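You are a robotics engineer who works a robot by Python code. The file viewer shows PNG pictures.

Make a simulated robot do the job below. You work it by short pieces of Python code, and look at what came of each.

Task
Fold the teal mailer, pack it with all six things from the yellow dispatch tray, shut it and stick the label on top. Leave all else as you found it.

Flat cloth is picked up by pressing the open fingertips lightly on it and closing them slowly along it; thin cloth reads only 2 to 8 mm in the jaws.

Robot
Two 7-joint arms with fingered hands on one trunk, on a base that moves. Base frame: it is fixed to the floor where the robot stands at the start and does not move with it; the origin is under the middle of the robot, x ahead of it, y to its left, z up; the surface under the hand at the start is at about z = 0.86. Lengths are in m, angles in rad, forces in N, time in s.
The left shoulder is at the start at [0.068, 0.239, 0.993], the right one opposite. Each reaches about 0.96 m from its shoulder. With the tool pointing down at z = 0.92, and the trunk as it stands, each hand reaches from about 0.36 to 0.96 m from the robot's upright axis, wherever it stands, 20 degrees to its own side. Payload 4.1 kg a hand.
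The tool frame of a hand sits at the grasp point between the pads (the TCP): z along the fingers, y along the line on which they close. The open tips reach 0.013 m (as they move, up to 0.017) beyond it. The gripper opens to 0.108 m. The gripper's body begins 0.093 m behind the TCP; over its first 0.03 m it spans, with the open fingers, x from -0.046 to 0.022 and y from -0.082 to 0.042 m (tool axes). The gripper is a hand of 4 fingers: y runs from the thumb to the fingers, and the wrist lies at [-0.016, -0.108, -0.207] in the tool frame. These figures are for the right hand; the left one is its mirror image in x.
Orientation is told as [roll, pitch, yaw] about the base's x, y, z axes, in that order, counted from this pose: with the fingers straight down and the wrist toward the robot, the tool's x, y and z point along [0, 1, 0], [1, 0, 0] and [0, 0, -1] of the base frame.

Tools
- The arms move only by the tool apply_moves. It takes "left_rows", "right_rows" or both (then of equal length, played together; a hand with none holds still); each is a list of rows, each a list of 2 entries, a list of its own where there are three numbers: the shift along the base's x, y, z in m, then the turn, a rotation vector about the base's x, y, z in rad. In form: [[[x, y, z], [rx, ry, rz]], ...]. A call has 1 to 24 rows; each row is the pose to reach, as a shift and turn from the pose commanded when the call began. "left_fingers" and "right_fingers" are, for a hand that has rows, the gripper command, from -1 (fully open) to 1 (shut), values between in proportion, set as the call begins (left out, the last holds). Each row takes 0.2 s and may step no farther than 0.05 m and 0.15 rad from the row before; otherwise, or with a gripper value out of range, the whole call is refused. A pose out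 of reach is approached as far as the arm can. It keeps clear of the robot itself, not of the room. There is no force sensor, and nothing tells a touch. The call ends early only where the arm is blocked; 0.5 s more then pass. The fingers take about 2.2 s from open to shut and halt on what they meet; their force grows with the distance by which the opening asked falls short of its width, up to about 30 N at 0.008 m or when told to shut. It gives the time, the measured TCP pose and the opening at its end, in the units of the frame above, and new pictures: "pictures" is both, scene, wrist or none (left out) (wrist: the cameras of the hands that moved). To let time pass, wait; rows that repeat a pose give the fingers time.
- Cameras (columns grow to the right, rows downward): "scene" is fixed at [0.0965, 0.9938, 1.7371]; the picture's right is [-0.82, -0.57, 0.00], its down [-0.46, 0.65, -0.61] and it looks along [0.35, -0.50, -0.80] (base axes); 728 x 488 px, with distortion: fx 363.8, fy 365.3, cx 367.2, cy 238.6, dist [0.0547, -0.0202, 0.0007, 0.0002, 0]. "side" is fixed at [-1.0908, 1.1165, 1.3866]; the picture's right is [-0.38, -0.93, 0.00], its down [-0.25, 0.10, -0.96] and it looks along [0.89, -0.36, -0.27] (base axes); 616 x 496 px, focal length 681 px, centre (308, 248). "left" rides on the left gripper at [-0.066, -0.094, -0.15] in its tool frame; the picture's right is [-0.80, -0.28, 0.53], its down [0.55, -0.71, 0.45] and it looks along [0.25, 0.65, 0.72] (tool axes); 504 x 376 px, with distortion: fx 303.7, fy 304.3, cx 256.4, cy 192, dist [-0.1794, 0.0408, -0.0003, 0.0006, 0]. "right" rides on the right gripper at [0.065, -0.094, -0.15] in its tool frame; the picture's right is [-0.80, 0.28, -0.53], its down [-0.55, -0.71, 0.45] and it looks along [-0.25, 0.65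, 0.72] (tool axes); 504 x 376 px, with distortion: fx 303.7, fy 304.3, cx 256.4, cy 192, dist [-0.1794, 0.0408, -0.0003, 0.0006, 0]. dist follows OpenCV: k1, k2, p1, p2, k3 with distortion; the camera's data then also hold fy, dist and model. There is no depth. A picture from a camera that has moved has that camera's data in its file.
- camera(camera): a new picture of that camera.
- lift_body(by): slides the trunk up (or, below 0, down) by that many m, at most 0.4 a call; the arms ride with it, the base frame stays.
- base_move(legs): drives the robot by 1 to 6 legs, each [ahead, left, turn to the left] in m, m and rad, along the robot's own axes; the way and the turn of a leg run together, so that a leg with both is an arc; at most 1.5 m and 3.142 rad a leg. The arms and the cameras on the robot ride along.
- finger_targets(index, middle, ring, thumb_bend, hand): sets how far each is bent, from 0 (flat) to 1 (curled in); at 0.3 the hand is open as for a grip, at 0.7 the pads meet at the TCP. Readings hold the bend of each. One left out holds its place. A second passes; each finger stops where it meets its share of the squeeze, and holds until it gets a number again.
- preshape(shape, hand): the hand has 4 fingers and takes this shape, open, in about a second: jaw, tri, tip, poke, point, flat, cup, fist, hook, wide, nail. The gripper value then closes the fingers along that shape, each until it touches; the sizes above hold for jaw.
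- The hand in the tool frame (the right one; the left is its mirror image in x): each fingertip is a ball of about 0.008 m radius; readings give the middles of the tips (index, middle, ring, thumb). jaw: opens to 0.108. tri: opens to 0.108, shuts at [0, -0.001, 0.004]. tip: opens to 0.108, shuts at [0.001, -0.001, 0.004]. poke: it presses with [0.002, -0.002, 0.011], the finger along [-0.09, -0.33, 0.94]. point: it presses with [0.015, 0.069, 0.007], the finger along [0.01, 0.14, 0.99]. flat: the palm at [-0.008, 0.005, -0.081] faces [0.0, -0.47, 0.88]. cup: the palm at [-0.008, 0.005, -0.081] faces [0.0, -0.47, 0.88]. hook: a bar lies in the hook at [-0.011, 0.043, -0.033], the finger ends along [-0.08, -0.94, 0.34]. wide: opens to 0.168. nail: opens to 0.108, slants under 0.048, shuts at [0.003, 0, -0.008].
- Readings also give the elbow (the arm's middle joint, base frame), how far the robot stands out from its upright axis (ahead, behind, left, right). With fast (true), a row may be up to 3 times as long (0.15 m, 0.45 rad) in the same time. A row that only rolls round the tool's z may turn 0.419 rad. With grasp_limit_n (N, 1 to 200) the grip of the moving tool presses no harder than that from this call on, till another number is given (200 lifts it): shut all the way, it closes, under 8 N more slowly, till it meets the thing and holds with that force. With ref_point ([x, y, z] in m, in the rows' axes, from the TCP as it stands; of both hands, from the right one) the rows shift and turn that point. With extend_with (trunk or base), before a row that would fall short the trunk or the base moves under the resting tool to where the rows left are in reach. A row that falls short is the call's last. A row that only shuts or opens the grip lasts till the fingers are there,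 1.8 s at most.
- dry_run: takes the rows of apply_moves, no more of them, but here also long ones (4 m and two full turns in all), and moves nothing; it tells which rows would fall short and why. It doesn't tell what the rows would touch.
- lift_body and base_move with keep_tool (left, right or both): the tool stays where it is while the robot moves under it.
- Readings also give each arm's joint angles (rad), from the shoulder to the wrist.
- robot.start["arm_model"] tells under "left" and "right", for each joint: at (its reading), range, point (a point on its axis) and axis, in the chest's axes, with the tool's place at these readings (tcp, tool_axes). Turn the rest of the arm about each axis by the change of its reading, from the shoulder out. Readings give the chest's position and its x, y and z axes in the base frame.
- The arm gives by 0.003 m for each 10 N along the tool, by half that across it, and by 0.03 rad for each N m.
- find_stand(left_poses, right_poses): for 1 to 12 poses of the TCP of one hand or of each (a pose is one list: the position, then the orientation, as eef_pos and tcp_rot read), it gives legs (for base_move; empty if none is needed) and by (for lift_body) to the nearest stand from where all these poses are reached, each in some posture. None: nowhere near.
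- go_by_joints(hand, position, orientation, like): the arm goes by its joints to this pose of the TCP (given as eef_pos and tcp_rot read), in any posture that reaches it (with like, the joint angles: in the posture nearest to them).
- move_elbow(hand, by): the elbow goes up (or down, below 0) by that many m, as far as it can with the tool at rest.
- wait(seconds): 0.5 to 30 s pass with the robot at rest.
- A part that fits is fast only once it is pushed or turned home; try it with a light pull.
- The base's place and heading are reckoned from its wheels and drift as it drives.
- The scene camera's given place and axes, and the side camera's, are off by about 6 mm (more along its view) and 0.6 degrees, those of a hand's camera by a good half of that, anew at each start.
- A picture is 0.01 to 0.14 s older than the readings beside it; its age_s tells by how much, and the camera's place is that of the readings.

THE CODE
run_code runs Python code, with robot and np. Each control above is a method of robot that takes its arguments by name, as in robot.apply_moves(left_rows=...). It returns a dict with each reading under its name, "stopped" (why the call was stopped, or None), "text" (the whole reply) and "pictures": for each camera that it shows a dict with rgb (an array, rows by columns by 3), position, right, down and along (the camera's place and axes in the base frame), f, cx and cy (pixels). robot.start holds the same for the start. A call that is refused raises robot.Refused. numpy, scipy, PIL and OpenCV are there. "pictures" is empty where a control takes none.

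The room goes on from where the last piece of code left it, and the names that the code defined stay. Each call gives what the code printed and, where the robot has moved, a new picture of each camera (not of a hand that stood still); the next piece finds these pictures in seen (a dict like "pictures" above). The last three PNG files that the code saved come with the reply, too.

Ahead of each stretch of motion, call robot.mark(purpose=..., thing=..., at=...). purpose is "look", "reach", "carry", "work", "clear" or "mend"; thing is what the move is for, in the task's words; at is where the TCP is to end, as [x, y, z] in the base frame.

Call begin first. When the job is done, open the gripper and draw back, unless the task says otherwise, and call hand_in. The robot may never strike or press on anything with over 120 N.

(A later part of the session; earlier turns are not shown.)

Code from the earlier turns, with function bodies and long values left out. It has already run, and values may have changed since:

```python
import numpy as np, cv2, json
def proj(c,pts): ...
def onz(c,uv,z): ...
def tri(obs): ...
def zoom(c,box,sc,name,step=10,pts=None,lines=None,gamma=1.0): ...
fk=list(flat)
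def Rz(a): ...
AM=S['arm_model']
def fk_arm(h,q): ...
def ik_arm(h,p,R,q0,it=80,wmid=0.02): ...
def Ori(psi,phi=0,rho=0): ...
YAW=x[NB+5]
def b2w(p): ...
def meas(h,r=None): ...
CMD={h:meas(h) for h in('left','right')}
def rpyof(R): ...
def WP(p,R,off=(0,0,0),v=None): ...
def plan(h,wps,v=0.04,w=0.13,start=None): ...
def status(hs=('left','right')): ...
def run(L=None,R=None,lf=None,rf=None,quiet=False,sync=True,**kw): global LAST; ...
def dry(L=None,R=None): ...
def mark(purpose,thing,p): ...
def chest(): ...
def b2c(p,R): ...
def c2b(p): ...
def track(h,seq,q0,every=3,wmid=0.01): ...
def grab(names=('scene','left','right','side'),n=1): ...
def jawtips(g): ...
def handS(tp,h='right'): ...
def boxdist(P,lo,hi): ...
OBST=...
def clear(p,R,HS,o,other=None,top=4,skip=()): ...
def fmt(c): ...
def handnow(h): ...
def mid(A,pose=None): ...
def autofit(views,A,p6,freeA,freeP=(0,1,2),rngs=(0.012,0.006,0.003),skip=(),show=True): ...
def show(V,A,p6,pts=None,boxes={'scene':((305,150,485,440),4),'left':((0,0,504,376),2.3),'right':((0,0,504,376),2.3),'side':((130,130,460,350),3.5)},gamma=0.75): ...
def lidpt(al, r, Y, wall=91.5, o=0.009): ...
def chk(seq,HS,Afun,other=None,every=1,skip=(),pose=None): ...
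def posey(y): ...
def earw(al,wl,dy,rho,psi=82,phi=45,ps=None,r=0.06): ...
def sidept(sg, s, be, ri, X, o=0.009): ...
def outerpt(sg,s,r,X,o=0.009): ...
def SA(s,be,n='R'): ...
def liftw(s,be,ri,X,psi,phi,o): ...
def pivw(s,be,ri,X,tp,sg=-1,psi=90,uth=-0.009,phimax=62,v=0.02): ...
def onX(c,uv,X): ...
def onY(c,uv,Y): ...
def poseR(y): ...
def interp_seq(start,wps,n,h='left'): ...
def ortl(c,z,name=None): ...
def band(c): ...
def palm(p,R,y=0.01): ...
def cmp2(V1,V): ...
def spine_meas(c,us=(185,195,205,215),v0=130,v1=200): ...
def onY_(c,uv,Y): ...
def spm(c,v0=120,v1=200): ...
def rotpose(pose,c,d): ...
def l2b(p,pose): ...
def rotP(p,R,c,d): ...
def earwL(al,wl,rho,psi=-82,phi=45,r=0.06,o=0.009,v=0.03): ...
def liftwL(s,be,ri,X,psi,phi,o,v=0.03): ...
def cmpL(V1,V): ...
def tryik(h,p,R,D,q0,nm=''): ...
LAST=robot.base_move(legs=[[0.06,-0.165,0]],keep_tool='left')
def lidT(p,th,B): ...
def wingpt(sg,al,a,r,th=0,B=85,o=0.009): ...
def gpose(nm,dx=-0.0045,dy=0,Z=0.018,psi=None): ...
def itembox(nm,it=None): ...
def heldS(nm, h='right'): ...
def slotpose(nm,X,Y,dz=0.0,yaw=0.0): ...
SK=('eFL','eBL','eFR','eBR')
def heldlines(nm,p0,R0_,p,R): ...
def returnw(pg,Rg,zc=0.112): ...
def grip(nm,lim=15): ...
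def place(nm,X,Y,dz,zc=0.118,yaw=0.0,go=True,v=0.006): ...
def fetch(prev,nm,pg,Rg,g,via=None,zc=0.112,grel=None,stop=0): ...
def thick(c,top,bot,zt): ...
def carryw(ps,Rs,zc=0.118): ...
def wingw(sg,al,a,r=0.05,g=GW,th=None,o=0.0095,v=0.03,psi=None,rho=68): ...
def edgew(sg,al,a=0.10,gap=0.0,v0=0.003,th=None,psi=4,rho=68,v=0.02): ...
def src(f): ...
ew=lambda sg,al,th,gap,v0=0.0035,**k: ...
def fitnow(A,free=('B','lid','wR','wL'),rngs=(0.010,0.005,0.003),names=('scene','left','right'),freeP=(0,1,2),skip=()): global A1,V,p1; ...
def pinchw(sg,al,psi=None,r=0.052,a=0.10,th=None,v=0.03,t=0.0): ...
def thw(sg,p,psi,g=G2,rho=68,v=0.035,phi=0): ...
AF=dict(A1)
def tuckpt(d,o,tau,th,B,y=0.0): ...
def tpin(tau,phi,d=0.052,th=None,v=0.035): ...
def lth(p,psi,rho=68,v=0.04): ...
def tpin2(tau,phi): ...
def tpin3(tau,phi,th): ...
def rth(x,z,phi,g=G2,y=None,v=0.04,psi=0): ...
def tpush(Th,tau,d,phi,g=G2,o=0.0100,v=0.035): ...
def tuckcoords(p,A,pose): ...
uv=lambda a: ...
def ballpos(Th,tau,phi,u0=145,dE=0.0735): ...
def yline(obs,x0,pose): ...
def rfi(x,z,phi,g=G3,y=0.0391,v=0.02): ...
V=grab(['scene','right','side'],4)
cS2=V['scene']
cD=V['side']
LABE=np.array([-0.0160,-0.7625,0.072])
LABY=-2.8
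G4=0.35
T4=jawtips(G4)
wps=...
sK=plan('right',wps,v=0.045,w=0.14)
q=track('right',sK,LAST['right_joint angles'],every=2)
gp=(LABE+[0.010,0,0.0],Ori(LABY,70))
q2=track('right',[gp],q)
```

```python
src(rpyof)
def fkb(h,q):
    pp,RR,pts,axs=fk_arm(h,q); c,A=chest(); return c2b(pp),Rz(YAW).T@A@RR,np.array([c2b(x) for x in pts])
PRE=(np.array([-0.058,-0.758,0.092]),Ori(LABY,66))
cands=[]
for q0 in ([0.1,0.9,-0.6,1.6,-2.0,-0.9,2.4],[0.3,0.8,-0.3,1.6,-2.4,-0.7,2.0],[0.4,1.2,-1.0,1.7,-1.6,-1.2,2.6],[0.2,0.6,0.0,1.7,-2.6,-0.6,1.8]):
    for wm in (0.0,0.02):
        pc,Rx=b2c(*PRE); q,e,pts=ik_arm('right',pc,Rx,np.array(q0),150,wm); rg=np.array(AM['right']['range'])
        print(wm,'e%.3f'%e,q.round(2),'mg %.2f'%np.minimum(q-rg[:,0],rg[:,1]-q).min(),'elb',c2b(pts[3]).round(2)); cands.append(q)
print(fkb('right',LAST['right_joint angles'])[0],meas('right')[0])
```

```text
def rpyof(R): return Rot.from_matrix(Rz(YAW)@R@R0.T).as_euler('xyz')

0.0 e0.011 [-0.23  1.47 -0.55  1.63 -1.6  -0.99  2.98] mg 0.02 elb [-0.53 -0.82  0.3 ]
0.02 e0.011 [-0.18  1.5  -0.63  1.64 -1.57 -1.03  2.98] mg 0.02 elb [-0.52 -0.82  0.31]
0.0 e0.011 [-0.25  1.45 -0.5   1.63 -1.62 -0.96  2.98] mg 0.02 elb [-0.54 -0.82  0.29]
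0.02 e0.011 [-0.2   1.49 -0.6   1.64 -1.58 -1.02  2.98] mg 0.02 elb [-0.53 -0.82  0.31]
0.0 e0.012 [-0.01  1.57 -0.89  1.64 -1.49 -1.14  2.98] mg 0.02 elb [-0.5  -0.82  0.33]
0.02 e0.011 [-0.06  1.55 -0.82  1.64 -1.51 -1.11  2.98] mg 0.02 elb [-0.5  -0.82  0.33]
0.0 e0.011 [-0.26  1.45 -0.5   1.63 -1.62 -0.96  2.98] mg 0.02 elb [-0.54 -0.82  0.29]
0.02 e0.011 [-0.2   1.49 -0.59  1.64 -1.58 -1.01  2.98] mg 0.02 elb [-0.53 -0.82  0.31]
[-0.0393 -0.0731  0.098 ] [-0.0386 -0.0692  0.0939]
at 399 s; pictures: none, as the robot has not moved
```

```python
rgR=np.array(AM['right']['range']); rng_=np.random.default_rng(1)
def scan(p,R,n=60):
    out=[]; pc,Rx=b2c(np.array(p,float),R)
    for i in range(n):
        q0=rgR[:,0]+(rgR[:,1]-rgR[:,0])*rng_.uniform(0.1,0.9,7)
        q,e,pts=ik_arm('right',pc,Rx,q0,60,0.0)
        if e<0.001: out.append((q,c2b(pts[3]),np.minimum(q-rgR[:,0],rgR[:,1]-q).min()))
    out.sort(key=lambda t:(t[0][5]>0,t[1][2]))
    return out
for nm,p,R in(('pinch',LABE+[0.010,0,0],Ori(LABY,70)),('place',(-0.045,-0.10,0.10),Ori(-2,66))):
    print(nm); last=None
    for q,el,mg in scan(p,R,90):
        if last is None or np.linalg.norm(q-last)>0.35: print('  ',q.round(2),'elb',el.round(2),'mg %.2f'%mg); last=q
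```

```text
pinch
   [ 0.18  0.06  1.    1.87  1.48 -0.89 -1.23] elb [-0.43 -0.48 -0.01] mg 0.46
   [-0.02  0.25  0.72  1.86  1.67 -0.57 -1.23] elb [-0.5  -0.55 -0.01] mg 0.65
   [ 0.27  0.02  1.12  1.87  1.42 -1.01 -1.25] elb [-0.4  -0.47 -0.01] mg 0.42
   [-0.11  0.38  0.59  1.85  1.85 -0.4  -1.3 ] elb [-0.53 -0.6   0.01] mg 0.66
   [ 0.6  -0.05  1.54  1.87  1.24 -1.39 -1.34] elb [-0.29 -0.43  0.04] mg 0.35
   [-0.21  0.67  0.41  1.71  2.84 -0.27 -2.08] elb [-0.57 -0.68  0.07] mg 0.02
   [ 0.85 -0.    1.85  1.85  1.07 -1.66 -1.45] elb [-0.22 -0.43  0.1 ] mg 0.34
   [-0.23  0.81  0.27  1.58 -2.84 -0.37 -2.57] elb [-0.57 -0.72  0.1 ] mg 0.02
   [ 1.04  0.1   2.09  1.83  0.9  -1.86 -1.59] elb [-0.18 -0.45  0.15] mg 0.14
   [ 0.03  0.23  0.67  1.48 -1.01  0.64  1.28] elb [-0.48 -0.54 -0.01] mg 0.63
   [ 0.26  0.06  1.09  1.45 -1.44  0.98  1.43] elb [-0.4  -0.48 -0.01] mg 0.46
   [-0.04  0.31  0.52  1.5  -0.78  0.52  1.15] elb [-0.5  -0.57 -0.  ] mg 0.71
   [ 0.32  0.03  1.19  1.45 -1.52  1.05  1.44] elb [-0.38 -0.47 -0.  ] mg 0.43
   [-0.06  0.34  0.46  1.52 -0.67  0.48  1.07] elb [-0.51 -0.58 -0.  ] mg 0.75
   [ 0.41 -0.    1.34  1.46 -1.63  1.17  1.44] elb [-0.35 -0.46  0.01] mg 0.40
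   [-0.11  0.43  0.33  1.58 -0.35  0.38  0.84] elb [-0.53 -0.61  0.01] mg 0.83
   [-0.15  0.5   0.24  1.64 -0.04  0.31  0.59] elb [-0.54 -0.63  0.02] mg 0.87
   [ 0.58 -0.02  1.61  1.46 -1.8   1.36  1.41] elb [-0.3  -0.44  0.03] mg 0.38
   [-0.18  0.55  0.19  1.7   0.24  0.28  0.35] elb [-0.55 -0.64  0.03] mg 0.82
   [-0.2   0.61  0.15  1.75  0.53  0.26  0.1 ] elb [-0.56 -0.66  0.05] mg 0.76
   [-0.26  0.96 -0.07  1.85  1.41  0.49 -0.52] elb [-0.57 -0.75  0.14] mg 0.67
   [ 1.15  0.24  2.55  1.54 -2.56  1.98  1.01] elb [-0.16 -0.48  0.19] mg 0.02
   [-0.16  1.25 -0.41  1.86  1.64  0.84 -0.55] elb [-0.53 -0.8   0.22] mg 0.66
   [-0.01  1.39 -0.69  1.86  1.74  1.02 -0.52] elb [-0.49 -0.81  0.27] mg 0.65
   [ 0.19  1.47 -0.99  1.87  1.8   1.17 -0.49] elb [-0.46 -0.81  0.3 ] mg 0.65
   [ 0.41  1.51 -1.29  1.87  1.85  1.28 -0.46] elb [-0.43 -0.81  0.32] mg 0.64
   [ 0.63  1.52 -1.58  1.87  1.9   1.38 -0.43] elb [-0.41 -0.81  0.34] mg 0.63
   [ 0.87  1.49 -1.89  1.86  1.95  1.49 -0.39] elb [-0.38 -0.8   0.35] mg 0.52
   [ 1.17  1.39 -2.33  1.84  2.06  1.67 -0.31] elb [-0.32 -0.78  0.37] mg 0.23
place
   [ 0.08 -0.13 -0.88  1.64 -1.72 -0.91  1.47] elb [-0.47 -0.36 -0.02] mg 0.27
   [ 0.24 -0.02 -1.03  1.64 -1.54 -1.13  1.46] elb [-0.41 -0.4  -0.01] mg 0.38
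   [-0.05 -0.24 -0.76  1.64 -1.91 -0.73  1.53] elb [-0.51 -0.33 -0.01] mg 0.16
   [ 0.51  0.11 -1.29  1.65 -1.28 -1.48  1.51] elb [-0.32 -0.43  0.02] mg 0.51
   [ 0.7   0.16 -1.47  1.67 -1.11 -1.69  1.6 ] elb [-0.26 -0.44  0.06] mg 0.31
   [ 0.97  0.18 -1.74  1.71 -0.83 -1.97  1.79] elb [-0.19 -0.43  0.14] mg 0.04
   [ 0.08 -0.1  -0.9   2.05  1.73  0.94 -2.15] elb [-0.47 -0.37 -0.02] mg 0.31
   [-0.14 -0.27 -0.78  2.04  1.62  0.63 -2.19] elb [-0.54 -0.31 -0.01] mg 0.13
   [ 0.32  0.06 -1.05  2.05  1.84  1.26 -2.08] elb [-0.38 -0.42 -0.  ] mg 0.46
   [-0.17 -0.3  -0.77  2.04  1.6   0.58 -2.19] elb [-0.55 -0.3  -0.  ] mg 0.10
   [ 0.58  0.16 -1.24  2.05  1.97  1.58 -1.97] elb [-0.29 -0.45  0.04] mg 0.42
   [ 0.8   0.2  -1.39  2.04  2.09  1.82 -1.87] elb [-0.22 -0.45  0.09] mg 0.19
at 399 s; pictures: none, as the robot has not moved
```

```python
UP=(np.array([-0.040,-0.085,0.135]),Ori(-2,3))
qU=track('right',plan('right',[WP(*UP)]),LAST['right_joint angles'],wmid=0.0)
PRE=(np.array([-0.062,-0.755,0.105]),Ori(LABY,66))
HS4=handS(T4,'right'); ob=mid(dict(AF,B=86,lid=94.5,tuck=84))
QT={}
for nm,q0 in(('i',[0.19,1.47,-0.99,1.87,1.8,1.17,-0.49]),('i2',[-0.22,1.1,-0.25,1.86,1.55,0.68,-0.55]),('ii',[-0.06,0.34,0.46,1.52,-0.67,0.48,1.07]),('ii2',[-0.18,0.55,0.19,1.7,0.24,0.28,0.35])):
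    pc,Rx=b2c(*PRE); qt,e,pts=ik_arm('right',pc,Rx,np.array(q0),100,0.0); QT[nm]=qt
    print(nm,'e%.3f'%e,qt.round(2))
    for s in np.linspace(0.1,1,10):
        p,R,pts=fkb('right',qU+(qt-qU)*s); line=UP[0]+(PRE[0]-UP[0])*np.clip((p-UP[0])@(PRE[0]-UP[0])/np.sum((PRE[0]-UP[0])**2),0,1)
        print('   %.1f'%s,p.round(3),'off %.2f'%np.linalg.norm(p-line),'z',R[:,2].round(2),'y',R[:,1].round(2),'elb',pts[3].round(2),fmt(clear(p,R,HS4,ob,top=2,skip=SK)))
```

```text
0 e0.000 [ 1.85  0.37 -1.81  2.01  1.03 -1.3   2.22] mg 0.51 elb [-0.12 -0.4   0.47] wr [-0.15 -0.09  0.32]
1 e0.000 [ 1.88  0.39 -1.81  2.06  0.99 -1.35  2.26] mg 0.45 elb [-0.13 -0.4   0.49] wr [-0.16 -0.1   0.34]
i e0.000 [ 0.09  1.67 -0.98  2.09  1.89  1.23 -0.52]
   0.1 [-0.071 -0.095  0.092] off 0.05 z [-0.27  0.1  -0.96] y [ 0.96  0.14 -0.26] elb [-0.12 -0.47  0.44] lid/midT:-5 F/thT:10
   0.2 [-0.092 -0.104  0.075] off 0.08 z [-0.48  0.25 -0.84] y [ 0.85  0.35 -0.38] elb [-0.12 -0.53  0.39] lid/idxM:-9 tuck/idxT:-8
   0.3 [-0.095 -0.122  0.074] off 0.08 z [-0.56  0.43 -0.71] y [ 0.79  0.51 -0.32] elb [-0.15 -0.6   0.34] lid/ringP:-11 tuck/idxM:-7
   0.4 [-0.079 -0.156  0.078] off 0.07 z [-0.52  0.62 -0.59] y [ 0.81  0.56 -0.13] elb [-0.19 -0.65  0.3 ] lid/ringP:-11 F/thD:-2
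   0.5 [-0.052 -0.212  0.08 ] off 0.05 z [-0.36  0.79 -0.5 ] y [0.88 0.47 0.11] elb [-0.24 -0.7   0.28] wR/ringM:-10 iR/ringP:-10
   0.6 [-0.023 -0.292  0.077] off 0.05 z [-0.09  0.89 -0.45] y [0.91 0.26 0.33] elb [-0.3  -0.75  0.27] sR/idxT:38 tray/ringM:38
   0.7 [-0.003 -0.394  0.071] off 0.07 z [ 0.25  0.87 -0.44] y [0.85 0.03 0.53] elb [-0.36 -0.78  0.27] tray/thT:20 table/wrist:34
   0.8 [-0.001 -0.513  0.069] off 0.07 z [ 0.57  0.68 -0.45] y [ 0.7  -0.13  0.7 ] elb [-0.41 -0.8   0.29] tray/thT:14 table/wrist:29
   0.9 [-0.021 -0.637  0.078] off 0.05 z [ 0.81  0.36 -0.46] y [ 0.53 -0.14  0.83] elb [-0.45 -0.82  0.33] tray/thT:20 disp/ringT:35
   1.0 [-0.062 -0.755  0.105] off 0.00 z [ 0.91 -0.04 -0.41] y [ 0.41 -0.02  0.91] elb [-0.49 -0.82  0.37] disp/idxT:71 table/thT:73
i2 e0.000 [-0.48  1.24 -0.05  2.07  1.75  0.67 -0.67]
   0.1 [-0.09  -0.065  0.1  ] off 0.06 z [-0.29  0.13 -0.95] y [ 0.95  0.18 -0.26] elb [-0.11 -0.46  0.41] lid/ringT:1 tuck/midT:4
   0.2 [-0.116 -0.054  0.098] off 0.09 z [-0.5   0.29 -0.82] y [ 0.83  0.42 -0.36] elb [-0.12 -0.51  0.34] F/ringT:-8 lid/ringM:-4
   0.3 [-0.112 -0.062  0.112] off 0.08 z [-0.58  0.48 -0.66] y [ 0.77  0.58 -0.25] elb [-0.15 -0.57  0.27] F/ringT:-1 lid/ringM:3
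   0.4 [-0.083 -0.098  0.125] off 0.04 z [-0.52  0.68 -0.52] y [ 0.8   0.6  -0.02] elb [-0.2  -0.62  0.21] lid/ringT:14 tuck/ringT:22
   0.5 [-0.043 -0.163  0.127] off 0.00 z [-0.33  0.85 -0.42] y [0.86 0.45 0.22] elb [-0.26 -0.67  0.17] lid/ringT:21 tuck/thT:33
   0.6 [-0.006 -0.257  0.116] off 0.04 z [-0.04  0.93 -0.36] y [0.88 0.21 0.43] elb [-0.34 -0.71  0.15] sR/ringT:27 iR/ringT:31
   0.7 [ 0.015 -0.374  0.099] off 0.07 z [ 0.3   0.88 -0.36] y [ 0.8  -0.03  0.6 ] elb [-0.41 -0.74  0.14] table/wrist:39 tray/wrist:45
   0.8 [ 0.011 -0.504  0.085] off 0.07 z [ 0.62  0.68 -0.39] y [ 0.65 -0.17  0.74] elb [-0.49 -0.77  0.16] table/wrist:26 tray/thT:29
   0.9 [-0.016 -0.635  0.085] off 0.05 z [ 0.84  0.35 -0.42] y [ 0.5  -0.15  0.85] elb [-0.55 -0.78  0.19] tray/thT:27 disp/ringT:40
   1.0 [-0.062 -0.755  0.105] off 0.00 z [ 0.91 -0.04 -0.41] y [ 0.41 -0.02  0.91] elb [-0.6  -0.79  0.24] disp/idxT:71 table/thT:73
ii e0.000 [-0.24  0.43  0.42  1.75 -0.71  0.33  1.27]
   0.1 [-0.073  0.006  0.154] off 0.10 z [-0.09  0.31 -0.94] y [ 0.98  0.17 -0.04] elb [-0.11 -0.43  0.42] lid/ringT:58 wL/midT:63
   0.2 [-0.076  0.057  0.213] off 0.17 z [-0.18  0.59 -0.79] y [0.95 0.3  0.01] elb [-0.11 -0.45  0.34] sL/ringT:108 iL/ringT:109
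   0.3 [-0.042  0.055  0.281] off 0.20 z [-0.16  0.8  -0.57] y [0.94 0.3  0.17] elb [-0.13 -0.48  0.27] sL/ringT:176 iL/ringT:177
   0.4 [0.017 0.    0.334] off 0.22 z [-0.03  0.93 -0.36] y [0.93 0.16 0.34] elb [-0.16 -0.5   0.2 ] iR/wrist:219 sR/wrist:220
   0.5 [ 0.08  -0.101  0.353] off 0.25 z [ 0.17  0.97 -0.19] y [ 0.87 -0.06  0.49] elb [-0.2  -0.53  0.14] sR/wrist:196 iR/wrist:197
   0.6 [ 0.124 -0.232  0.335] off 0.27 z [ 0.42  0.9  -0.09] y [ 0.74 -0.29  0.6 ] elb [-0.26 -0.55  0.08] tray/wrist:191 sR/wrist:195
   0.7 [ 0.134 -0.376  0.288] off 0.25 z [ 0.66  0.75 -0.09] y [ 0.56 -0.42  0.71] elb [-0.33 -0.57  0.04] tray/wrist:133 table/wrist:160
   0.8 [ 0.104 -0.517  0.226] off 0.19 z [ 0.84  0.52 -0.16] y [ 0.4  -0.4   0.82] elb [-0.41 -0.59  0.02] tray/wrist:87 table/wrist:102
   0.9 [ 0.037 -0.645  0.161] off 0.11 z [ 0.93  0.24 -0.28] y [ 0.33 -0.25  0.91] elb [-0.5  -0.6   0.01] table/wrist:63 disp/thP:81
   1.0 [-0.062 -0.755  0.105] off 0.00 z [ 0.91 -0.04 -0.41] y [ 0.41 -0.02  0.91] elb [-0.58 -0.61  0.02] disp/idxT:71 table/thT:73
ii2 e0.000 [-0.34  0.58  0.25  1.93  0.23  0.12  0.42]
   0.1 [-0.083 -0.021  0.128] off 0.08 z [-0.16  0.21 -0.97] y [ 0.98  0.19 -0.12] elb [-0.11 -0.43  0.41] lid/ringT:32 tuck/midT:36
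   0.2 [-0.097  0.018  0.155] off 0.12 z [-0.28  0.42 -0.86] y [ 0.92  0.37 -0.13] elb [-0.11 -0.46  0.34] lid/ringT:51 tuck/ringT:52
   0.3 [-0.078  0.025  0.194] off 0.13 z [-0.32  0.62 -0.72] y [ 0.89  0.45 -0.01] elb [-0.13 -0.5   0.26] iL/ringT:87 sL/ringT:87
   0.4 [-0.031 -0.009  0.226] off 0.12 z [-0.24  0.78 -0.57] y [0.9  0.4  0.17] elb [-0.17 -0.53  0.19] lid/ringT:122 wL/ringT:125
   0.5 [ 0.027 -0.082  0.238] off 0.12 z [-0.07  0.89 -0.44] y [0.9  0.24 0.36] elb [-0.22 -0.56  0.13] lid/ringT:137 B/ringT:139
   0.6 [ 0.078 -0.191  0.225] off 0.15 z [ 0.19  0.92 -0.36] y [0.86 0.02 0.51] elb [-0.28 -0.59  0.08] lid/thT:122 B/thT:124
   0.7 [ 0.101 -0.327  0.191] off 0.16 z [ 0.46  0.82 -0.33] y [ 0.75 -0.17  0.64] elb [-0.36 -0.61  0.05] tray/wrist:95 sR/thT:117
   0.8 [ 0.086 -0.476  0.149] off 0.14 z [ 0.71  0.61 -0.35] y [ 0.6  -0.26  0.76] elb [-0.44 -0.63  0.03] tray/wrist:67 table/wrist:73
   0.9 [ 0.029 -0.624  0.116] off 0.09 z [ 0.87  0.3  -0.39] y [ 0.46 -0.2   0.86] elb [-0.53 -0.64  0.03] table/wrist:52 tray/thT:57
   1.0 [-0.062 -0.755  0.105] off 0.00 z [ 0.91 -0.04 -0.41] y [ 0.41 -0.02  0.91] elb [-0.61 -0.65  0.05] disp/idxT:71 table/thT:73
at 399 s; pictures: none, as the robot has not moved
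```

```python
sU=plan('right',[WP((-0.038,-0.085,0.122),Ori(0,-1)),WP((-0.025,-0.16,0.155),Ori(8,6)),WP((-0.01,-0.27,0.165),Ori(20,16))],v=0.042,w=0.14); print(len(sU))
qU=track('right',sU,LAST['right_joint angles'],wmid=0.0)
PRE=(np.array([-0.058,-0.752,0.112]),Ori(LABY,66))
for nm,q0 in(('ii',[-0.06,0.34,0.46,1.52,-0.67,0.48,1.07]),('ii1',[-0.25,0.5,0.32,1.8,-0.3,0.2,0.9]),('ii2',[-0.18,0.55,0.19,1.7,0.24,0.28,0.35]),('i3',[-0.45,0.85,0.12,2.05,1.45,0.3,-0.6])):
    pc,Rx=b2c(*PRE); qt,e,pts=ik_arm('right',pc,Rx,np.array(q0),100,0.0); QT[nm]=qt
    print(nm,'e%.3f'%e,qt.round(2)); Ls=0; pp=sU[-1][0]
    for s in np.linspace(0.125,1,8):
        p,R,pts=fkb('right',qU+(qt-qU)*s); a=sU[-1][0]; line=a+(PRE[0]-a)*np.clip((p-a)@(PRE[0]-a)/np.sum((PRE[0]-a)**2),0,1); Ls+=np.linalg.norm(p-pp); pp=p
        print('   %.2f'%s,p.round(3),'off %.2f'%np.linalg.norm(p-line),'z',R[:,2].round(2),'elb',pts[3].round(2),fmt(clear(p,R,HS4,ob,top=2,skip=SK)))
    print('  length %.2f'%Ls)
    car=plan('right',[WP(LABE+[0.010,0,0],Ori(LABY,70)),WP((-0.03,-0.74,0.125),Ori(0,75)),WP((-0.02,-0.45,0.15),Ori(0,72)),WP((-0.045,-0.10,0.13),Ori(-2,66))],start=PRE)
    track('right',car,qt,every=4,wmid=0.0)
```

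```text
2.18] mg 0.48 elb [-0.12 -0.41  0.48] wr [-0.14 -0.1   0.33]
3 e0.000 [ 1.82  0.77 -1.94  2.3   0.6  -1.18  2.08] mg 0.21 elb [-0.15 -0.55  0.5 ] wr [-0.15 -0.24  0.34]
5 e0.000 [ 1.73  1.03 -2.02  2.37  0.26 -1.02  1.97] mg 0.14 elb [-0.19 -0.64  0.48] wr [-0.16 -0.34  0.33]
ii e0.000 [-0.24  0.45  0.41  1.76 -0.72  0.31  1.28]
   0.12 [-0.023 -0.175  0.186] off 0.10 z [ 0.23  0.36 -0.9 ] elb [-0.17 -0.64  0.41] lid/thT:87 wR/thT:93
   0.25 [-0.025 -0.122  0.233] off 0.16 z [ 0.23  0.6  -0.77] elb [-0.18 -0.64  0.32] lid/thT:130 tuck/thT:134
   0.38 [-0.004 -0.124  0.286] off 0.19 z [ 0.28  0.76 -0.59] elb [-0.2  -0.64  0.24] lid/thT:179 tuck/thT:188
   0.50 [ 0.035 -0.182  0.321] off 0.18 z [ 0.42  0.81 -0.4 ] elb [-0.24 -0.64  0.17] lid/thT:210 sR/wrist:212
   0.62 [ 0.073 -0.29   0.318] off 0.18 z [ 0.61  0.75 -0.27] elb [-0.31 -0.64  0.1 ] tray/wrist:189 sR/thT:212
   0.75 [ 0.086 -0.435  0.274] off 0.17 z [ 0.79  0.56 -0.23] elb [-0.39 -0.64  0.05] tray/wrist:139 table/wrist:158
   0.88 [ 0.047 -0.596  0.197] off 0.11 z [ 0.92  0.28 -0.28] elb [-0.48 -0.63  0.03] table/wrist:95 tray/wrist:120
   1.00 [-0.058 -0.752  0.112] off 0.00 z [ 0.91 -0.04 -0.41] elb [-0.58 -0.61  0.02] disp/thT:69 table/thT:80
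  length 0.96
0 e0.000 [-0.15  0.39  0.44  1.65 -0.71  0.39  1.19] mg 0.79 elb [-0.55 -0.59  0.01] wr [-0.26 -0.76  0.07]
4 e0.000 [-0.12  0.29  0.43  1.75 -0.72  0.42  1.15] mg 0.69 elb [-0.54 -0.56 -0.01] wr [-0.26 -0.72  0.08]
8 e0.000 [-0.17  0.14  0.17  2.   -0.93  0.16  1.15] mg 0.51 elb [-0.55 -0.49 -0.02] wr [-0.25 -0.58  0.1 ]
12 e0.000 [-0.19 -0.05 -0.14  2.09 -1.16 -0.05  1.07] mg 0.35 elb [-0.56 -0.41 -0.02] wr [-0.25 -0.43  0.11]
15 e0.026 [-0.32 -0.38 -0.31  2.04 -1.15  0.05  0.63] mg 0.02 elb [-0.59 -0.28  0.01] wr [-0.27 -0.32  0.1 ]
16 e0.064 [-0.4  -0.38 -0.43  2.03 -0.89  0.04  0.24] mg 0.02 elb [-0.61 -0.28  0.02] wr [-0.28 -0.3   0.08]
17 e0.101 [-0.48 -0.38 -0.54  2.02 -0.65  0.05 -0.11] mg 0.02 elb [-0.63 -0.27  0.03] wr [-0.3  -0.27  0.06]
18 e0.135 [-0.57 -0.38 -0.65  2.   -0.43  0.06 -0.41] mg 0.02 elb [-0.66 -0.27  0.04] wr [-0.33 -0.24  0.05]
19 e0.166 [-0.66 -0.38 -0.75  1.99 -0.21  0.07 -0.7 ] mg 0.02 elb [-0.68 -0.26  0.06] wr [-0.35 -0.21  0.03]
20 e0.192 [-0.73 -0.38 -0.85  1.97  0.04  0.09 -1.  ] mg 0.02 elb [-0.7  -0.25  0.07] wr [-0.38 -0.18  0.02]
ii1 e0.000 [-0.29  0.53  0.3   1.84 -0.3   0.19  0.92]
   0.12 [-0.025 -0.188  0.17 ] off 0.08 z [ 0.21  0.31 -0.93] elb [-0.18 -0.64  0.4 ] lid/thT:72 wR/thT:74
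   0.25 [-0.026 -0.141  0.199] off 0.13 z [ 0.19  0.52 -0.83] elb [-0.18 -0.65  0.32] lid/thT:97 tuck/thT:103
   0.38 [-0.006 -0.138  0.237] off 0.15 z [ 0.24  0.68 -0.69] elb [-0.21 -0.65  0.24] lid/thT:131 tuck/thT:142
   0.50 [ 0.032 -0.188  0.263] off 0.13 z [ 0.36  0.76 -0.53] elb [-0.25 -0.66  0.17] lid/thT:154 wR/thT:157
   0.62 [ 0.069 -0.288  0.261] off 0.13 z [ 0.55  0.73 -0.41] elb [-0.32 -0.66  0.11] sR/thT:159 iR/thT:161
   0.75 [ 0.082 -0.428  0.227] off 0.13 z [ 0.75  0.57 -0.34] elb [-0.4  -0.66  0.06] tray/wrist:123 table/wrist:139
   0.88 [ 0.044 -0.59   0.17 ] off 0.09 z [ 0.89  0.3  -0.35] elb [-0.5  -0.65  0.04] table/wrist:85 tray/thT:110
   1.00 [-0.058 -0.752  0.112] off 0.00 z [ 0.91 -0.04 -0.41] elb [-0.6  -0.63  0.04] disp/thT:69 table/thT:80
  length 0.88
0 e0.000 [-0.21  0.48  0.3   1.72 -0.3   0.27  0.86] mg 0.80 elb [-0.57 -0.62  0.02] wr [-0.26 -0.76  0.07]
4 e0.000 [-0.18  0.39  0.29  1.82 -0.33  0.3   0.82] mg 0.69 elb [-0.56 -0.59  0.01] wr [-0.26 -0.72  0.08]
8 e0.000 [-0.19  0.19  0.08  2.07 -0.52  0.05  0.75] mg 0.45 elb [-0.56 -0.51 -0.02] wr [-0.25 -0.58  0.1 ]
12 e0.000 [-0.2  -0.09 -0.18  2.14 -0.76 -0.1   0.61] mg 0.31 elb [-0.56 -0.39 -0.02] wr [-0.25 -0.43  0.11]
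15 e0.022 [-0.32 -0.38 -0.35  2.06 -0.95  0.    0.42] mg 0.02 elb [-0.59 -0.28  0.01] wr [-0.27 -0.32  0.1 ]
16 e0.063 [-0.39 -0.38 -0.44  2.03 -0.83  0.03  0.18] mg 0.02 elb [-0.61 -0.28  0.02] wr [-0.28 -0.3   0.08]
17 e0.100 [-0.48 -0.38 -0.54  2.02 -0.62  0.04 -0.13] mg 0.02 elb [-0.63 -0.27  0.03] wr [-0.3  -0.27  0.06]
18 e0.135 [-0.57 -0.38 -0.65  2.01 -0.42  0.05 -0.42] mg 0.02 elb [-0.66 -0.27  0.04] wr [-0.33 -0.24  0.05]
19 e0.166 [-0.66 -0.38 -0.75  1.99 -0.2   0.07 -0.71] mg 0.02 elb [-0.68 -0.26  0.06] wr [-0.35 -0.21  0.03]
20 e0.192 [-0.73 -0.38 -0.85  1.97  0.04  0.09 -1.  ] mg 0.02 elb [-0.7  -0.25  0.07] wr [-0.38 -0.18  0.02]
ii2 e0.000 [-0.33  0.58  0.25  1.95  0.23  0.09  0.42]
   0.12 [-0.03  -0.199  0.155] off 0.07 z [ 0.17  0.26 -0.95] elb [-0.18 -0.65  0.4 ] iR/thT:58 lid/thT:58
   0.25 [-0.037 -0.155  0.17 ] off 0.12 z [ 0.13  0.45 -0.89] elb [-0.18 -0.65  0.32] lid/thT:70 tuck/thT:74
   0.38 [-0.021 -0.149  0.196] off 0.13 z [ 0.16  0.61 -0.78] elb [-0.21 -0.66  0.24] lid/thT:93 tuck/thT:101
   0.50 [ 0.013 -0.189  0.218] off 0.10 z [ 0.27  0.72 -0.64] elb [-0.26 -0.67  0.17] lid/thT:111 wR/thT:114
   0.62 [ 0.052 -0.279  0.219] off 0.08 z [ 0.46  0.73 -0.51] elb [-0.33 -0.67  0.11] sR/thT:118 iR/thT:120
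   0.75 [ 0.069 -0.414  0.194] off 0.10 z [ 0.68  0.6  -0.43] elb [-0.41 -0.67  0.07] tray/wrist:115 table/wrist:127
   0.88 [ 0.038 -0.579  0.151] off 0.08 z [ 0.85  0.33 -0.4 ] elb [-0.51 -0.66  0.05] table/wrist:80 tray/thT:91
   1.00 [-0.058 -0.752  0.112] off 0.00 z [ 0.91 -0.04 -0.41] elb [-0.61 -0.65  0.05] disp/thT:69 table/thT:80
  length 0.82
0 e0.000 [-0.25  0.56  0.22  1.83  0.23  0.18  0.38] mg 0.69 elb [-0.58 -0.65  0.04] wr [-0.26 -0.76  0.07]
4 e0.000 [-0.23  0.48  0.2   1.93  0.2   0.2   0.35] mg 0.59 elb [-0.58 -0.62  0.02] wr [-0.26 -0.72  0.08]
8 e0.000 [-0.2   0.19  0.05  2.17 -0.   -0.06  0.21] mg 0.34 elb [-0.56 -0.51 -0.02] wr [-0.25 -0.58  0.1 ]
12 e0.000 [-0.2  -0.16 -0.2   2.24 -0.25 -0.17  0.04] mg 0.24 elb [-0.56 -0.37 -0.02] wr [-0.25 -0.43  0.11]
15 e0.026 [-0.33 -0.38 -0.41  2.13 -0.5  -0.08 -0.06] mg 0.02 elb [-0.59 -0.28  0.01] wr [-0.27 -0.32  0.1 ]
16 e0.061 [-0.4  -0.38 -0.48  2.08 -0.57 -0.02 -0.09] mg 0.02 elb [-0.61 -0.28  0.02] wr [-0.28 -0.3   0.08]
17 e0.099 [-0.48 -0.38 -0.56  2.04 -0.5   0.02 -0.26] mg 0.02 elb [-0.63 -0.27  0.03] wr [-0.3  -0.27  0.06]
18 e0.134 [-0.57 -0.38 -0.66  2.02 -0.35  0.04 -0.49] mg 0.02 elb [-0.66 -0.27  0.04] wr [-0.32 -0.24  0.05]
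19 e0.165 [-0.66 -0.38 -0.76  2.   -0.16  0.06 -0.75] mg 0.02 elb [-0.68 -0.26  0.06] wr [-0.35 -0.21  0.03]
20 e0.191 [-0.73 -0.38 -0.85  1.98  0.07  0.08 -1.03] mg 0.02 elb [-0.7  -0.25  0.07] wr [-0.38 -0.18  0.02]
i3 e0.000 [-0.44  0.86  0.27  2.09  1.82  0.2  -0.92]
   0.12 [-0.044 -0.231  0.124] off 0.07 z [ 0.06  0.16 -0.99] elb [-0.19 -0.66  0.4 ] sR/thT:32 iR/thT:34
   0.25 [-0.067 -0.202  0.111] off 0.10 z [-0.08  0.3  -0.95] elb [-0.2  -0.68  0.32] iR/thT:16 sR/thT:18
   0.38 [-0.069 -0.195  0.119] off 0.11 z [-0.11  0.48 -0.87] elb [-0.24 -0.69  0.25] lid/thT:22 tuck/thT:22
   0.50 [-0.047 -0.221  0.135] off 0.07 z [-0.02  0.67 -0.74] elb [-0.29 -0.71  0.19] sR/thT:30 iR/thT:31
   0.62 [-0.012 -0.291  0.144] off 0.02 z [ 0.21  0.78 -0.59] elb [-0.37 -0.72  0.14] sR/thT:71 iR/thT:76
   0.75 [ 0.015 -0.409  0.139] off 0.04 z [ 0.53  0.71 -0.47] elb [-0.45 -0.73  0.12] tray/thT:81 table/wrist:83
   0.88 [ 0.007 -0.57   0.123] off 0.05 z [ 0.81  0.42 -0.41] elb [-0.54 -0.73  0.11] table/wrist:63 tray/thT:64
   1.00 [-0.058 -0.752  0.112] off 0.00 z [ 0.91 -0.04 -0.41] elb [-0.63 -0.73  0.13] disp/thT:69 table/thT:80
  length 0.71
0 e0.000 [-0.33  0.77  0.18  1.97  1.37  0.2  -0.59] mg 0.54 elb [-0.6  -0.71  0.09] wr [-0.26 -0.76  0.07]
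4 e0.000 [-0.32  0.75  0.13  2.08  1.36  0.28 -0.63] mg 0.44 elb [-0.6  -0.7   0.09] wr [-0.26 -0.72  0.08]
8 e0.000 [-0.24  0.81 -0.07  2.33  2.13  0.5  -1.49] mg 0.18 elb [-0.57 -0.71  0.09] wr [-0.25 -0.57  0.1 ]
12 e0.000 [-0.02  0.65 -0.39  2.45  2.25  0.77 -1.91] mg 0.07 elb [-0.5  -0.66  0.04] wr [-0.25 -0.43  0.11]
16 e0.000 [ 0.09  0.29 -0.69  2.38  2.07  0.92 -2.19] mg 0.14 elb [-0.46 -0.52 -0.01] wr [-0.27 -0.27  0.11]
20 e0.000 [ 0.15 -0.08 -0.91  2.1   1.81  1.01 -2.23] mg 0.32 elb [-0.44 -0.38 -0.02] wr [-0.28 -0.11  0.12]
at 399 s; pictures: none, as the robot has not moved
```

```python
sU=plan('right',[WP((-0.036,-0.078,0.118),Ori(-1,-1)),WP((-0.015,-0.125,0.19),Ori(3,14))],v=0.042,w=0.14); print(len(sU))
mark('clear','mailer lid',sU[-1][0])
run(R=sU,rf=G4)
V=grab(['scene','right','side'],3)
o=mid(dict(AF,B=86,lid=94.5,tuck=84))
zoom(V['scene'],(325,195,445,335),7,'a.png',10,gamma=0.7,lines=[np.vstack([o[k],o[k][:1]]) for k in('lid','F')])
zoom(V['right'],(0,60,504,376),2.3,'b.png',20,gamma=0.75,lines=[np.vstack([o[k],o[k][:1]]) for k in('lid','F')])
qU=np.array(LAST['right_joint angles'])
PRE=(np.array([-0.058,-0.755,0.112]),Ori(LABY,66))
for nm,q0 in(('i2',[-0.48,1.24,-0.05,2.07,1.75,0.67,-0.67]),('i23',[-0.47,1.05,0.12,2.08,1.78,0.45,-0.75])):
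    pc,Rx=b2c(*PRE); qt,e,pts=ik_arm('right',pc,Rx,np.array(q0),100,0.0); QT[nm]=qt
    print(nm,'e%.3f'%e,qt.round(2)); Ls=0; pp=sU[-1][0]
    for s in np.linspace(0.1,1,10):
        p,R,pts=fkb('right',qU+(qt-qU)*s); Ls+=np.linalg.norm(p-pp); pp=p
        print('   %.2f'%s,p.round(3),'z',R[:,2].round(2),'elb',pts[3].round(2),'wr',pts[5].round(2),fmt(clear(p,R,HS4,ob,other=handnow('left'),top=2,skip=SK)))
    print('  length %.2f'%Ls)
    car=plan('right',[WP(LABE+[0.010,0,0],Ori(LABY,70)),WP((-0.025,-0.745,0.12),Ori(0,75)),WP((0.005,-0.45,0.15),Ori(0,72)),WP((-0.045,-0.10,0.13),Ori(-2,66))],start=PRE)
    track('right',car,qt,every=4,wmid=0.0)
```

```text
4
t 399.9
right tcp [-0.0139 -0.1274  0.1906] err mm [ 1.1 -2.4  0.6] deg [ 0.1 -0.1  0.3] open 0.0374 bend [0.57, 0.57, 0.57, 0.56] 
   q [1.923, 0.559, -1.857, 2.21, 0.771, -1.384, 2.243] elbow [-0.143 -0.456  0.523] 
   tips [[0.0119, -0.1164, 0.1928], [0.0119, -0.1354, 0.1922], [0.0125, -0.1534, 0.197], [-0.0371, -0.1313, 0.1823]] 
   tool tips [[0.0095, 0.0262, 0.0043], [-0.0095, 0.0249, 0.0046], [-0.0275, 0.0257, -0.0002], [-0.0026, -0.0247, 0.0023]]
i2 e0.000 [-0.47  1.25 -0.04  2.08  1.78  0.66 -0.69]
   0.10 [-0.059 -0.115  0.14 ] z [-0.09  0.11 -0.99] elb [-0.12 -0.51  0.44] wr [-0.14 -0.18  0.35] lid/midT:47 F/thT:51
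   0.20 [-0.09  -0.105  0.121] z [-0.32  0.25 -0.91] elb [-0.13 -0.56  0.37] wr [-0.11 -0.22  0.32] lid/ringT:19 tuck/midT:24
   0.30 [-0.098 -0.109  0.123] z [-0.44  0.42 -0.79] elb [-0.16 -0.61  0.3 ] wr [-0.09 -0.27  0.29] lid/ringT:16 tuck/ringT:18
   0.40 [-0.082 -0.135  0.131] z [-0.42  0.62 -0.66] elb [-0.21 -0.65  0.24] wr [-0.07 -0.34  0.25] lid/ringT:25 tuck/ringT:34
   0.50 [-0.052 -0.188  0.134] z [-0.28  0.79 -0.55] elb [-0.27 -0.69  0.2 ] wr [-0.07 -0.41  0.2 ] lid/ringT:33 tuck/thT:37
   0.60 [-0.018 -0.268  0.129] z [-0.03  0.89 -0.46] elb [-0.34 -0.73  0.17] wr [-0.09 -0.49  0.16] sR/thT:45 iR/thT:49
   0.70 [ 0.005 -0.374  0.116] z [ 0.3   0.86 -0.41] elb [-0.41 -0.75  0.16] wr [-0.13 -0.57  0.12] tray/thT:62 table/wrist:63
   0.80 [ 0.008 -0.498  0.103] z [ 0.61  0.68 -0.41] elb [-0.48 -0.77  0.18] wr [-0.18 -0.64  0.1 ] table/wrist:44 tray/thT:46
   0.90 [-0.014 -0.629  0.099] z [ 0.83  0.35 -0.42] elb [-0.55 -0.79  0.2 ] wr [-0.24 -0.71  0.09] tray/thT:41 disp/ringT:54
   1.00 [-0.058 -0.755  0.112] z [ 0.91 -0.04 -0.41] elb [-0.6  -0.8   0.25] wr [-0.29 -0.76  0.1 ] disp/thT:69 table/thT:80
  length 0.79
0 e0.000 [-0.34  1.18 -0.13  1.97  1.67  0.65 -0.63] mg 0.54 elb [-0.58 -0.79  0.21] wr [-0.26 -0.76  0.07]
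4 e0.000 [-0.3   1.11 -0.15  2.05  1.6   0.68 -0.67] mg 0.47 elb [-0.57 -0.78  0.19] wr [-0.25 -0.72  0.07]
8 e0.000 [-0.12  1.   -0.28  2.3   2.04  0.73 -1.32] mg 0.21 elb [-0.53 -0.76  0.14] wr [-0.24 -0.58  0.1 ]
12 e0.000 [ 0.12  0.77 -0.53  2.4   2.21  0.93 -1.79] mg 0.11 elb [-0.45 -0.69  0.08] wr [-0.23 -0.43  0.11]
16 e0.000 [ 0.22  0.39 -0.79  2.36  2.08  1.09 -2.1 ] mg 0.16 elb [-0.4  -0.56  0.01] wr [-0.26 -0.27  0.11]
20 e0.000 [ 0.28  0.01 -0.99  2.11  1.86  1.2  -2.18] mg 0.41 elb [-0.39 -0.41 -0.01] wr [-0.28 -0.11  0.12]
i23 e0.000 [-0.47  1.06  0.11  2.08  1.76  0.44 -0.76]
   0.10 [-0.063 -0.107  0.143] z [-0.07  0.1  -0.99] elb [-0.12 -0.5   0.44] wr [-0.15 -0.17  0.35] lid/midT:51 F/thT:54
   0.20 [-0.096 -0.091  0.129] z [-0.3   0.23 -0.92] elb [-0.13 -0.54  0.36] wr [-0.12 -0.2   0.33] lid/ringT:28 tuck/ringT:30
   0.30 [-0.105 -0.089  0.135] z [-0.42  0.4  -0.81] elb [-0.15 -0.59  0.29] wr [-0.09 -0.25  0.3 ] lid/ringT:30 tuck/ringT:30
   0.40 [-0.089 -0.11   0.147] z [-0.42  0.59 -0.69] elb [-0.2  -0.63  0.23] wr [-0.07 -0.31  0.27] lid/ringT:43 tuck/ringT:47
   0.50 [-0.055 -0.159  0.154] z [-0.3   0.77 -0.56] elb [-0.26 -0.67  0.18] wr [-0.07 -0.38  0.22] lid/ringT:55 tuck/thT:56
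   0.60 [-0.017 -0.238  0.15 ] z [-0.05  0.88 -0.46] elb [-0.33 -0.7   0.14] wr [-0.08 -0.46  0.18] sR/thT:47 iR/thT:49
   0.70 [ 0.012 -0.345  0.135] z [ 0.28  0.87 -0.41] elb [-0.41 -0.73  0.13] wr [-0.11 -0.54  0.14] tray/wrist:68 table/wrist:78
   0.80 [ 0.018 -0.475  0.117] z [ 0.6  0.7 -0.4] elb [-0.48 -0.75  0.13] wr [-0.16 -0.62  0.11] table/wrist:49 tray/thT:60
   0.90 [-0.005 -0.616  0.106] z [ 0.83  0.37 -0.41] elb [-0.56 -0.76  0.15] wr [-0.22 -0.7   0.09] tray/thT:47 table/wrist:61
   1.00 [-0.058 -0.755  0.112] z [ 0.91 -0.04 -0.41] elb [-0.62 -0.77  0.19] wr [-0.29 -0.76  0.1 ] disp/thT:69 table/thT:80
  length 0.83
0 e0.000 [-0.36  0.99  0.03  1.97  1.58  0.44 -0.65] mg 0.54 elb [-0.6  -0.76  0.16] wr [-0.26 -0.76  0.07]
4 e0.000 [-0.31  0.92  0.01  2.05  1.49  0.46 -0.66] mg 0.47 elb [-0.59 -0.74  0.13] wr [-0.25 -0.72  0.07]
8 e0.000 [-0.17  0.86 -0.14  2.29  2.1   0.56 -1.43] mg 0.22 elb [-0.55 -0.72  0.1 ] wr [-0.24 -0.58  0.1 ]
12 e0.000 [ 0.06  0.69 -0.43  2.4   2.25  0.82 -1.87] mg 0.12 elb [-0.47 -0.67  0.05] wr [-0.23 -0.43  0.11]
16 e0.000 [ 0.15  0.32 -0.71  2.35  2.09  0.98 -2.15] mg 0.16 elb [-0.43 -0.54 -0.01] wr [-0.26 -0.27  0.11]
20 e0.000 [ 0.2  -0.04 -0.94  2.1   1.83  1.09 -2.21] mg 0.36 elb [-0.42 -0.39 -0.01] wr [-0.28 -0.11  0.12]
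at 400 s; pictures: scene, right, side, a.png, b.png
```

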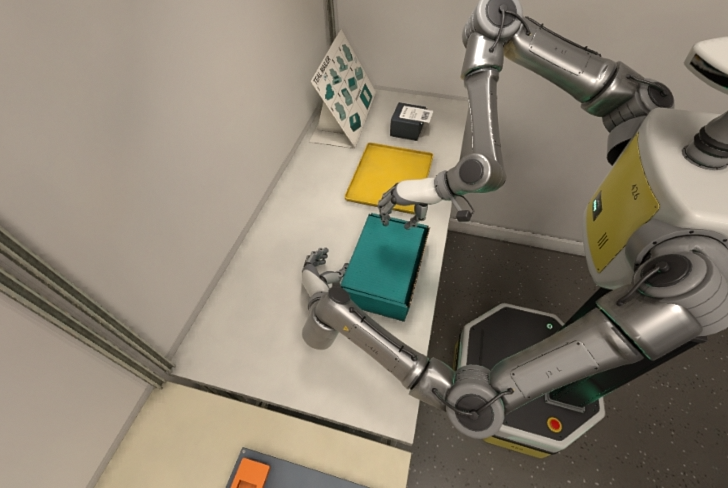

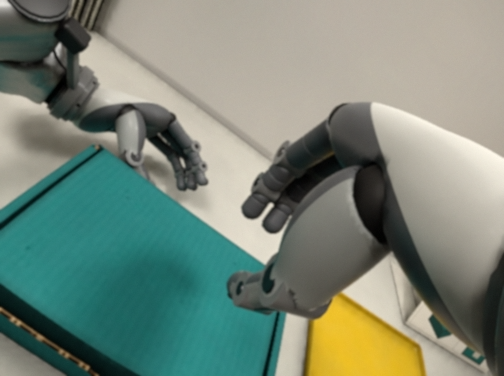

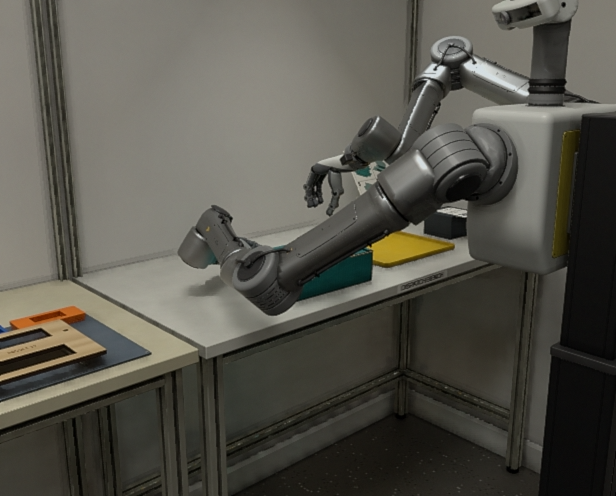

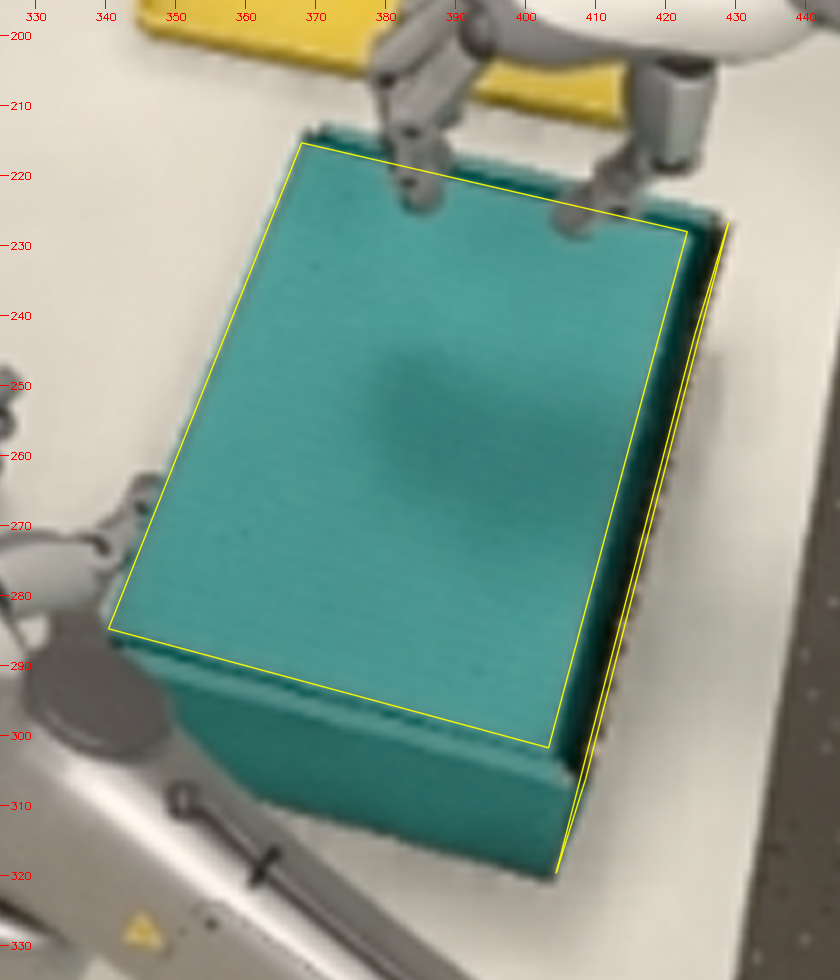

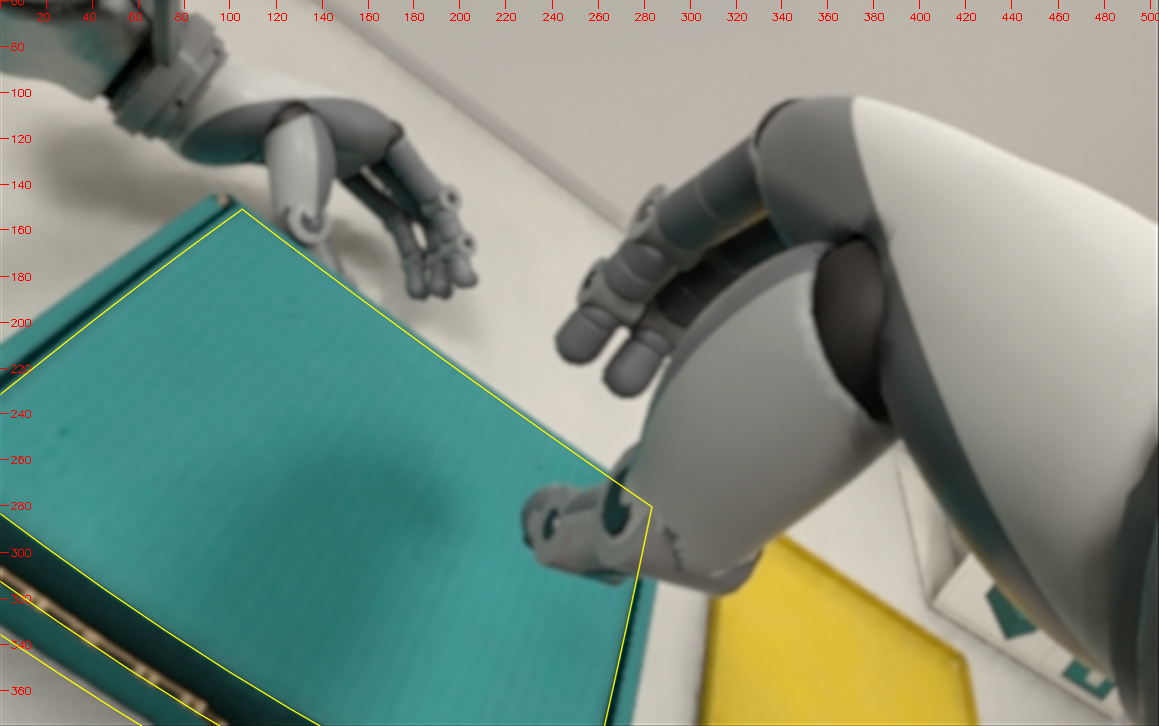

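```python
def armclear(h,q):
    pp,RR,pts,axs=fk_arm(h,q); foot=pts[4]+axs[4]*((pts[5]-pts[4])@axs[4]); foot2=foot-axs[4]*0.05*np.sign((foot-pts[3])@axs[4])
    P=np.array([c2b(x) for x in np.vstack([np.linspace(pts[3],foot2,10),np.linspace(foot2,pts[5],4)])])
    ob_={k:OBST[k] for k in('table','tray','disp','wall')}; ob_['box']=([-0.095,-0.24,0],[0.1,0.04,0.082])
    return {k:round(float(boxdist(P,lo,hi).min()-0.05),3) for k,(lo,hi) in ob_.items()},round(float(np.linalg.norm(foot-pts[5])),3),c2b(foot).round(2)
qt=QT['i23']; mins=[]
for s in np.linspace(0.1,1,10):
    a=armclear('right',qU+(qt-qU)*s); print('%.1f'%s,a); mins.append(min(a[0].values()))
pc,Rx=b2c(LABE+[0.010,0,0],Ori(LABY,70)); qg,e,_=ik_arm('right',pc,Rx,qt,60,0.0); print('pinch',armclear('right',qg),fmt(clear(LABE+[0.010,0,0],Ori(LABY,70),HS4,{},top=4)))
if min(mins)>0.025:
    mark('reach','label',PRE[0])
    LAST=robot.go_by_joints(hand='right',position=[float(a) for a in b2w(PRE[0])],orientation=[float(a) for a in rpyof(PRE[1])],like=[float(a) for a in qt])
    print(LAST['stopped'],LAST['time_s']); CMD['right']=PRE; status(['right'])
```

```text
0.1 ({'table': 0.285, 'tray': 0.291, 'disp': 0.392, 'wall': 0.449, 'box': 0.215}, 0.065, array([-0.19, -0.2 ,  0.31]))
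0.2 ({'table': 0.262, 'tray': 0.262, 'disp': 0.309, 'wall': 0.405, 'box': 0.192}, 0.065, array([-0.18, -0.22,  0.3 ]))
0.3 ({'table': 0.236, 'tray': 0.229, 'disp': 0.246, 'wall': 0.362, 'box': 0.169}, 0.065, array([-0.16, -0.26,  0.29]))
0.4 ({'table': 0.182, 'tray': 0.191, 'disp': 0.219, 'wall': 0.321, 'box': 0.148}, 0.065, array([-0.14, -0.3 ,  0.26]))
0.5 ({'table': 0.154, 'tray': 0.147, 'disp': 0.234, 'wall': 0.284, 'box': 0.15}, 0.065, array([-0.13, -0.37,  0.23]))
0.6 ({'table': 0.127, 'tray': 0.103, 'disp': 0.228, 'wall': 0.251, 'box': 0.191}, 0.065, array([-0.14, -0.43,  0.2 ]))
0.7 ({'table': 0.085, 'tray': 0.076, 'disp': 0.162, 'wall': 0.224, 'box': 0.259}, 0.065, array([-0.16, -0.51,  0.17]))
0.8 ({'table': 0.056, 'tray': 0.088, 'disp': 0.144, 'wall': 0.204, 'box': 0.34}, 0.065, array([-0.2 , -0.58,  0.14]))
0.9 ({'table': 0.069, 'tray': 0.148, 'disp': 0.186, 'wall': 0.19, 'box': 0.423}, 0.065, array([-0.24, -0.65,  0.13]))
1.0 ({'table': 0.122, 'tray': 0.233, 'disp': 0.253, 'wall': 0.182, 'box': 0.5}, 0.065, array([-0.3 , -0.71,  0.14]))
pinch ({'table': 0.048, 'tray': 0.183, 'disp': 0.198, 'wall': 0.183, 'box': 0.469}, 0.065, array([-0.24, -0.71,  0.07])) disp/thT:14 table/cam:28 tray/thB:115 wall/wrist:175
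None 404.8
right tcp [-0.0587 -0.7571  0.1118] err mm [-0.7 -2.1 -0.2] deg [-0.1  0.2 -0.2] open 0.0345 bend [0.57, 0.57, 0.57, 0.58] 
   q [-0.48, 1.044, 0.131, 2.08, 1.747, 0.426, -0.764] elbow [-0.63  -0.765  0.189] 
   tips [[-0.0443, -0.749, 0.1322], [-0.0448, -0.7673, 0.1326], [-0.0498, -0.7851, 0.1353], [-0.0669, -0.7593, 0.0883]] 
   tool tips [[0.0088, 0.0244, 0.0044], [-0.0095, 0.0249, 0.0046], [-0.0275, 0.0257, -0.0002], [-0.0026, -0.0247, 0.0023]]
at 405 s; pictures: scene, right, side
```

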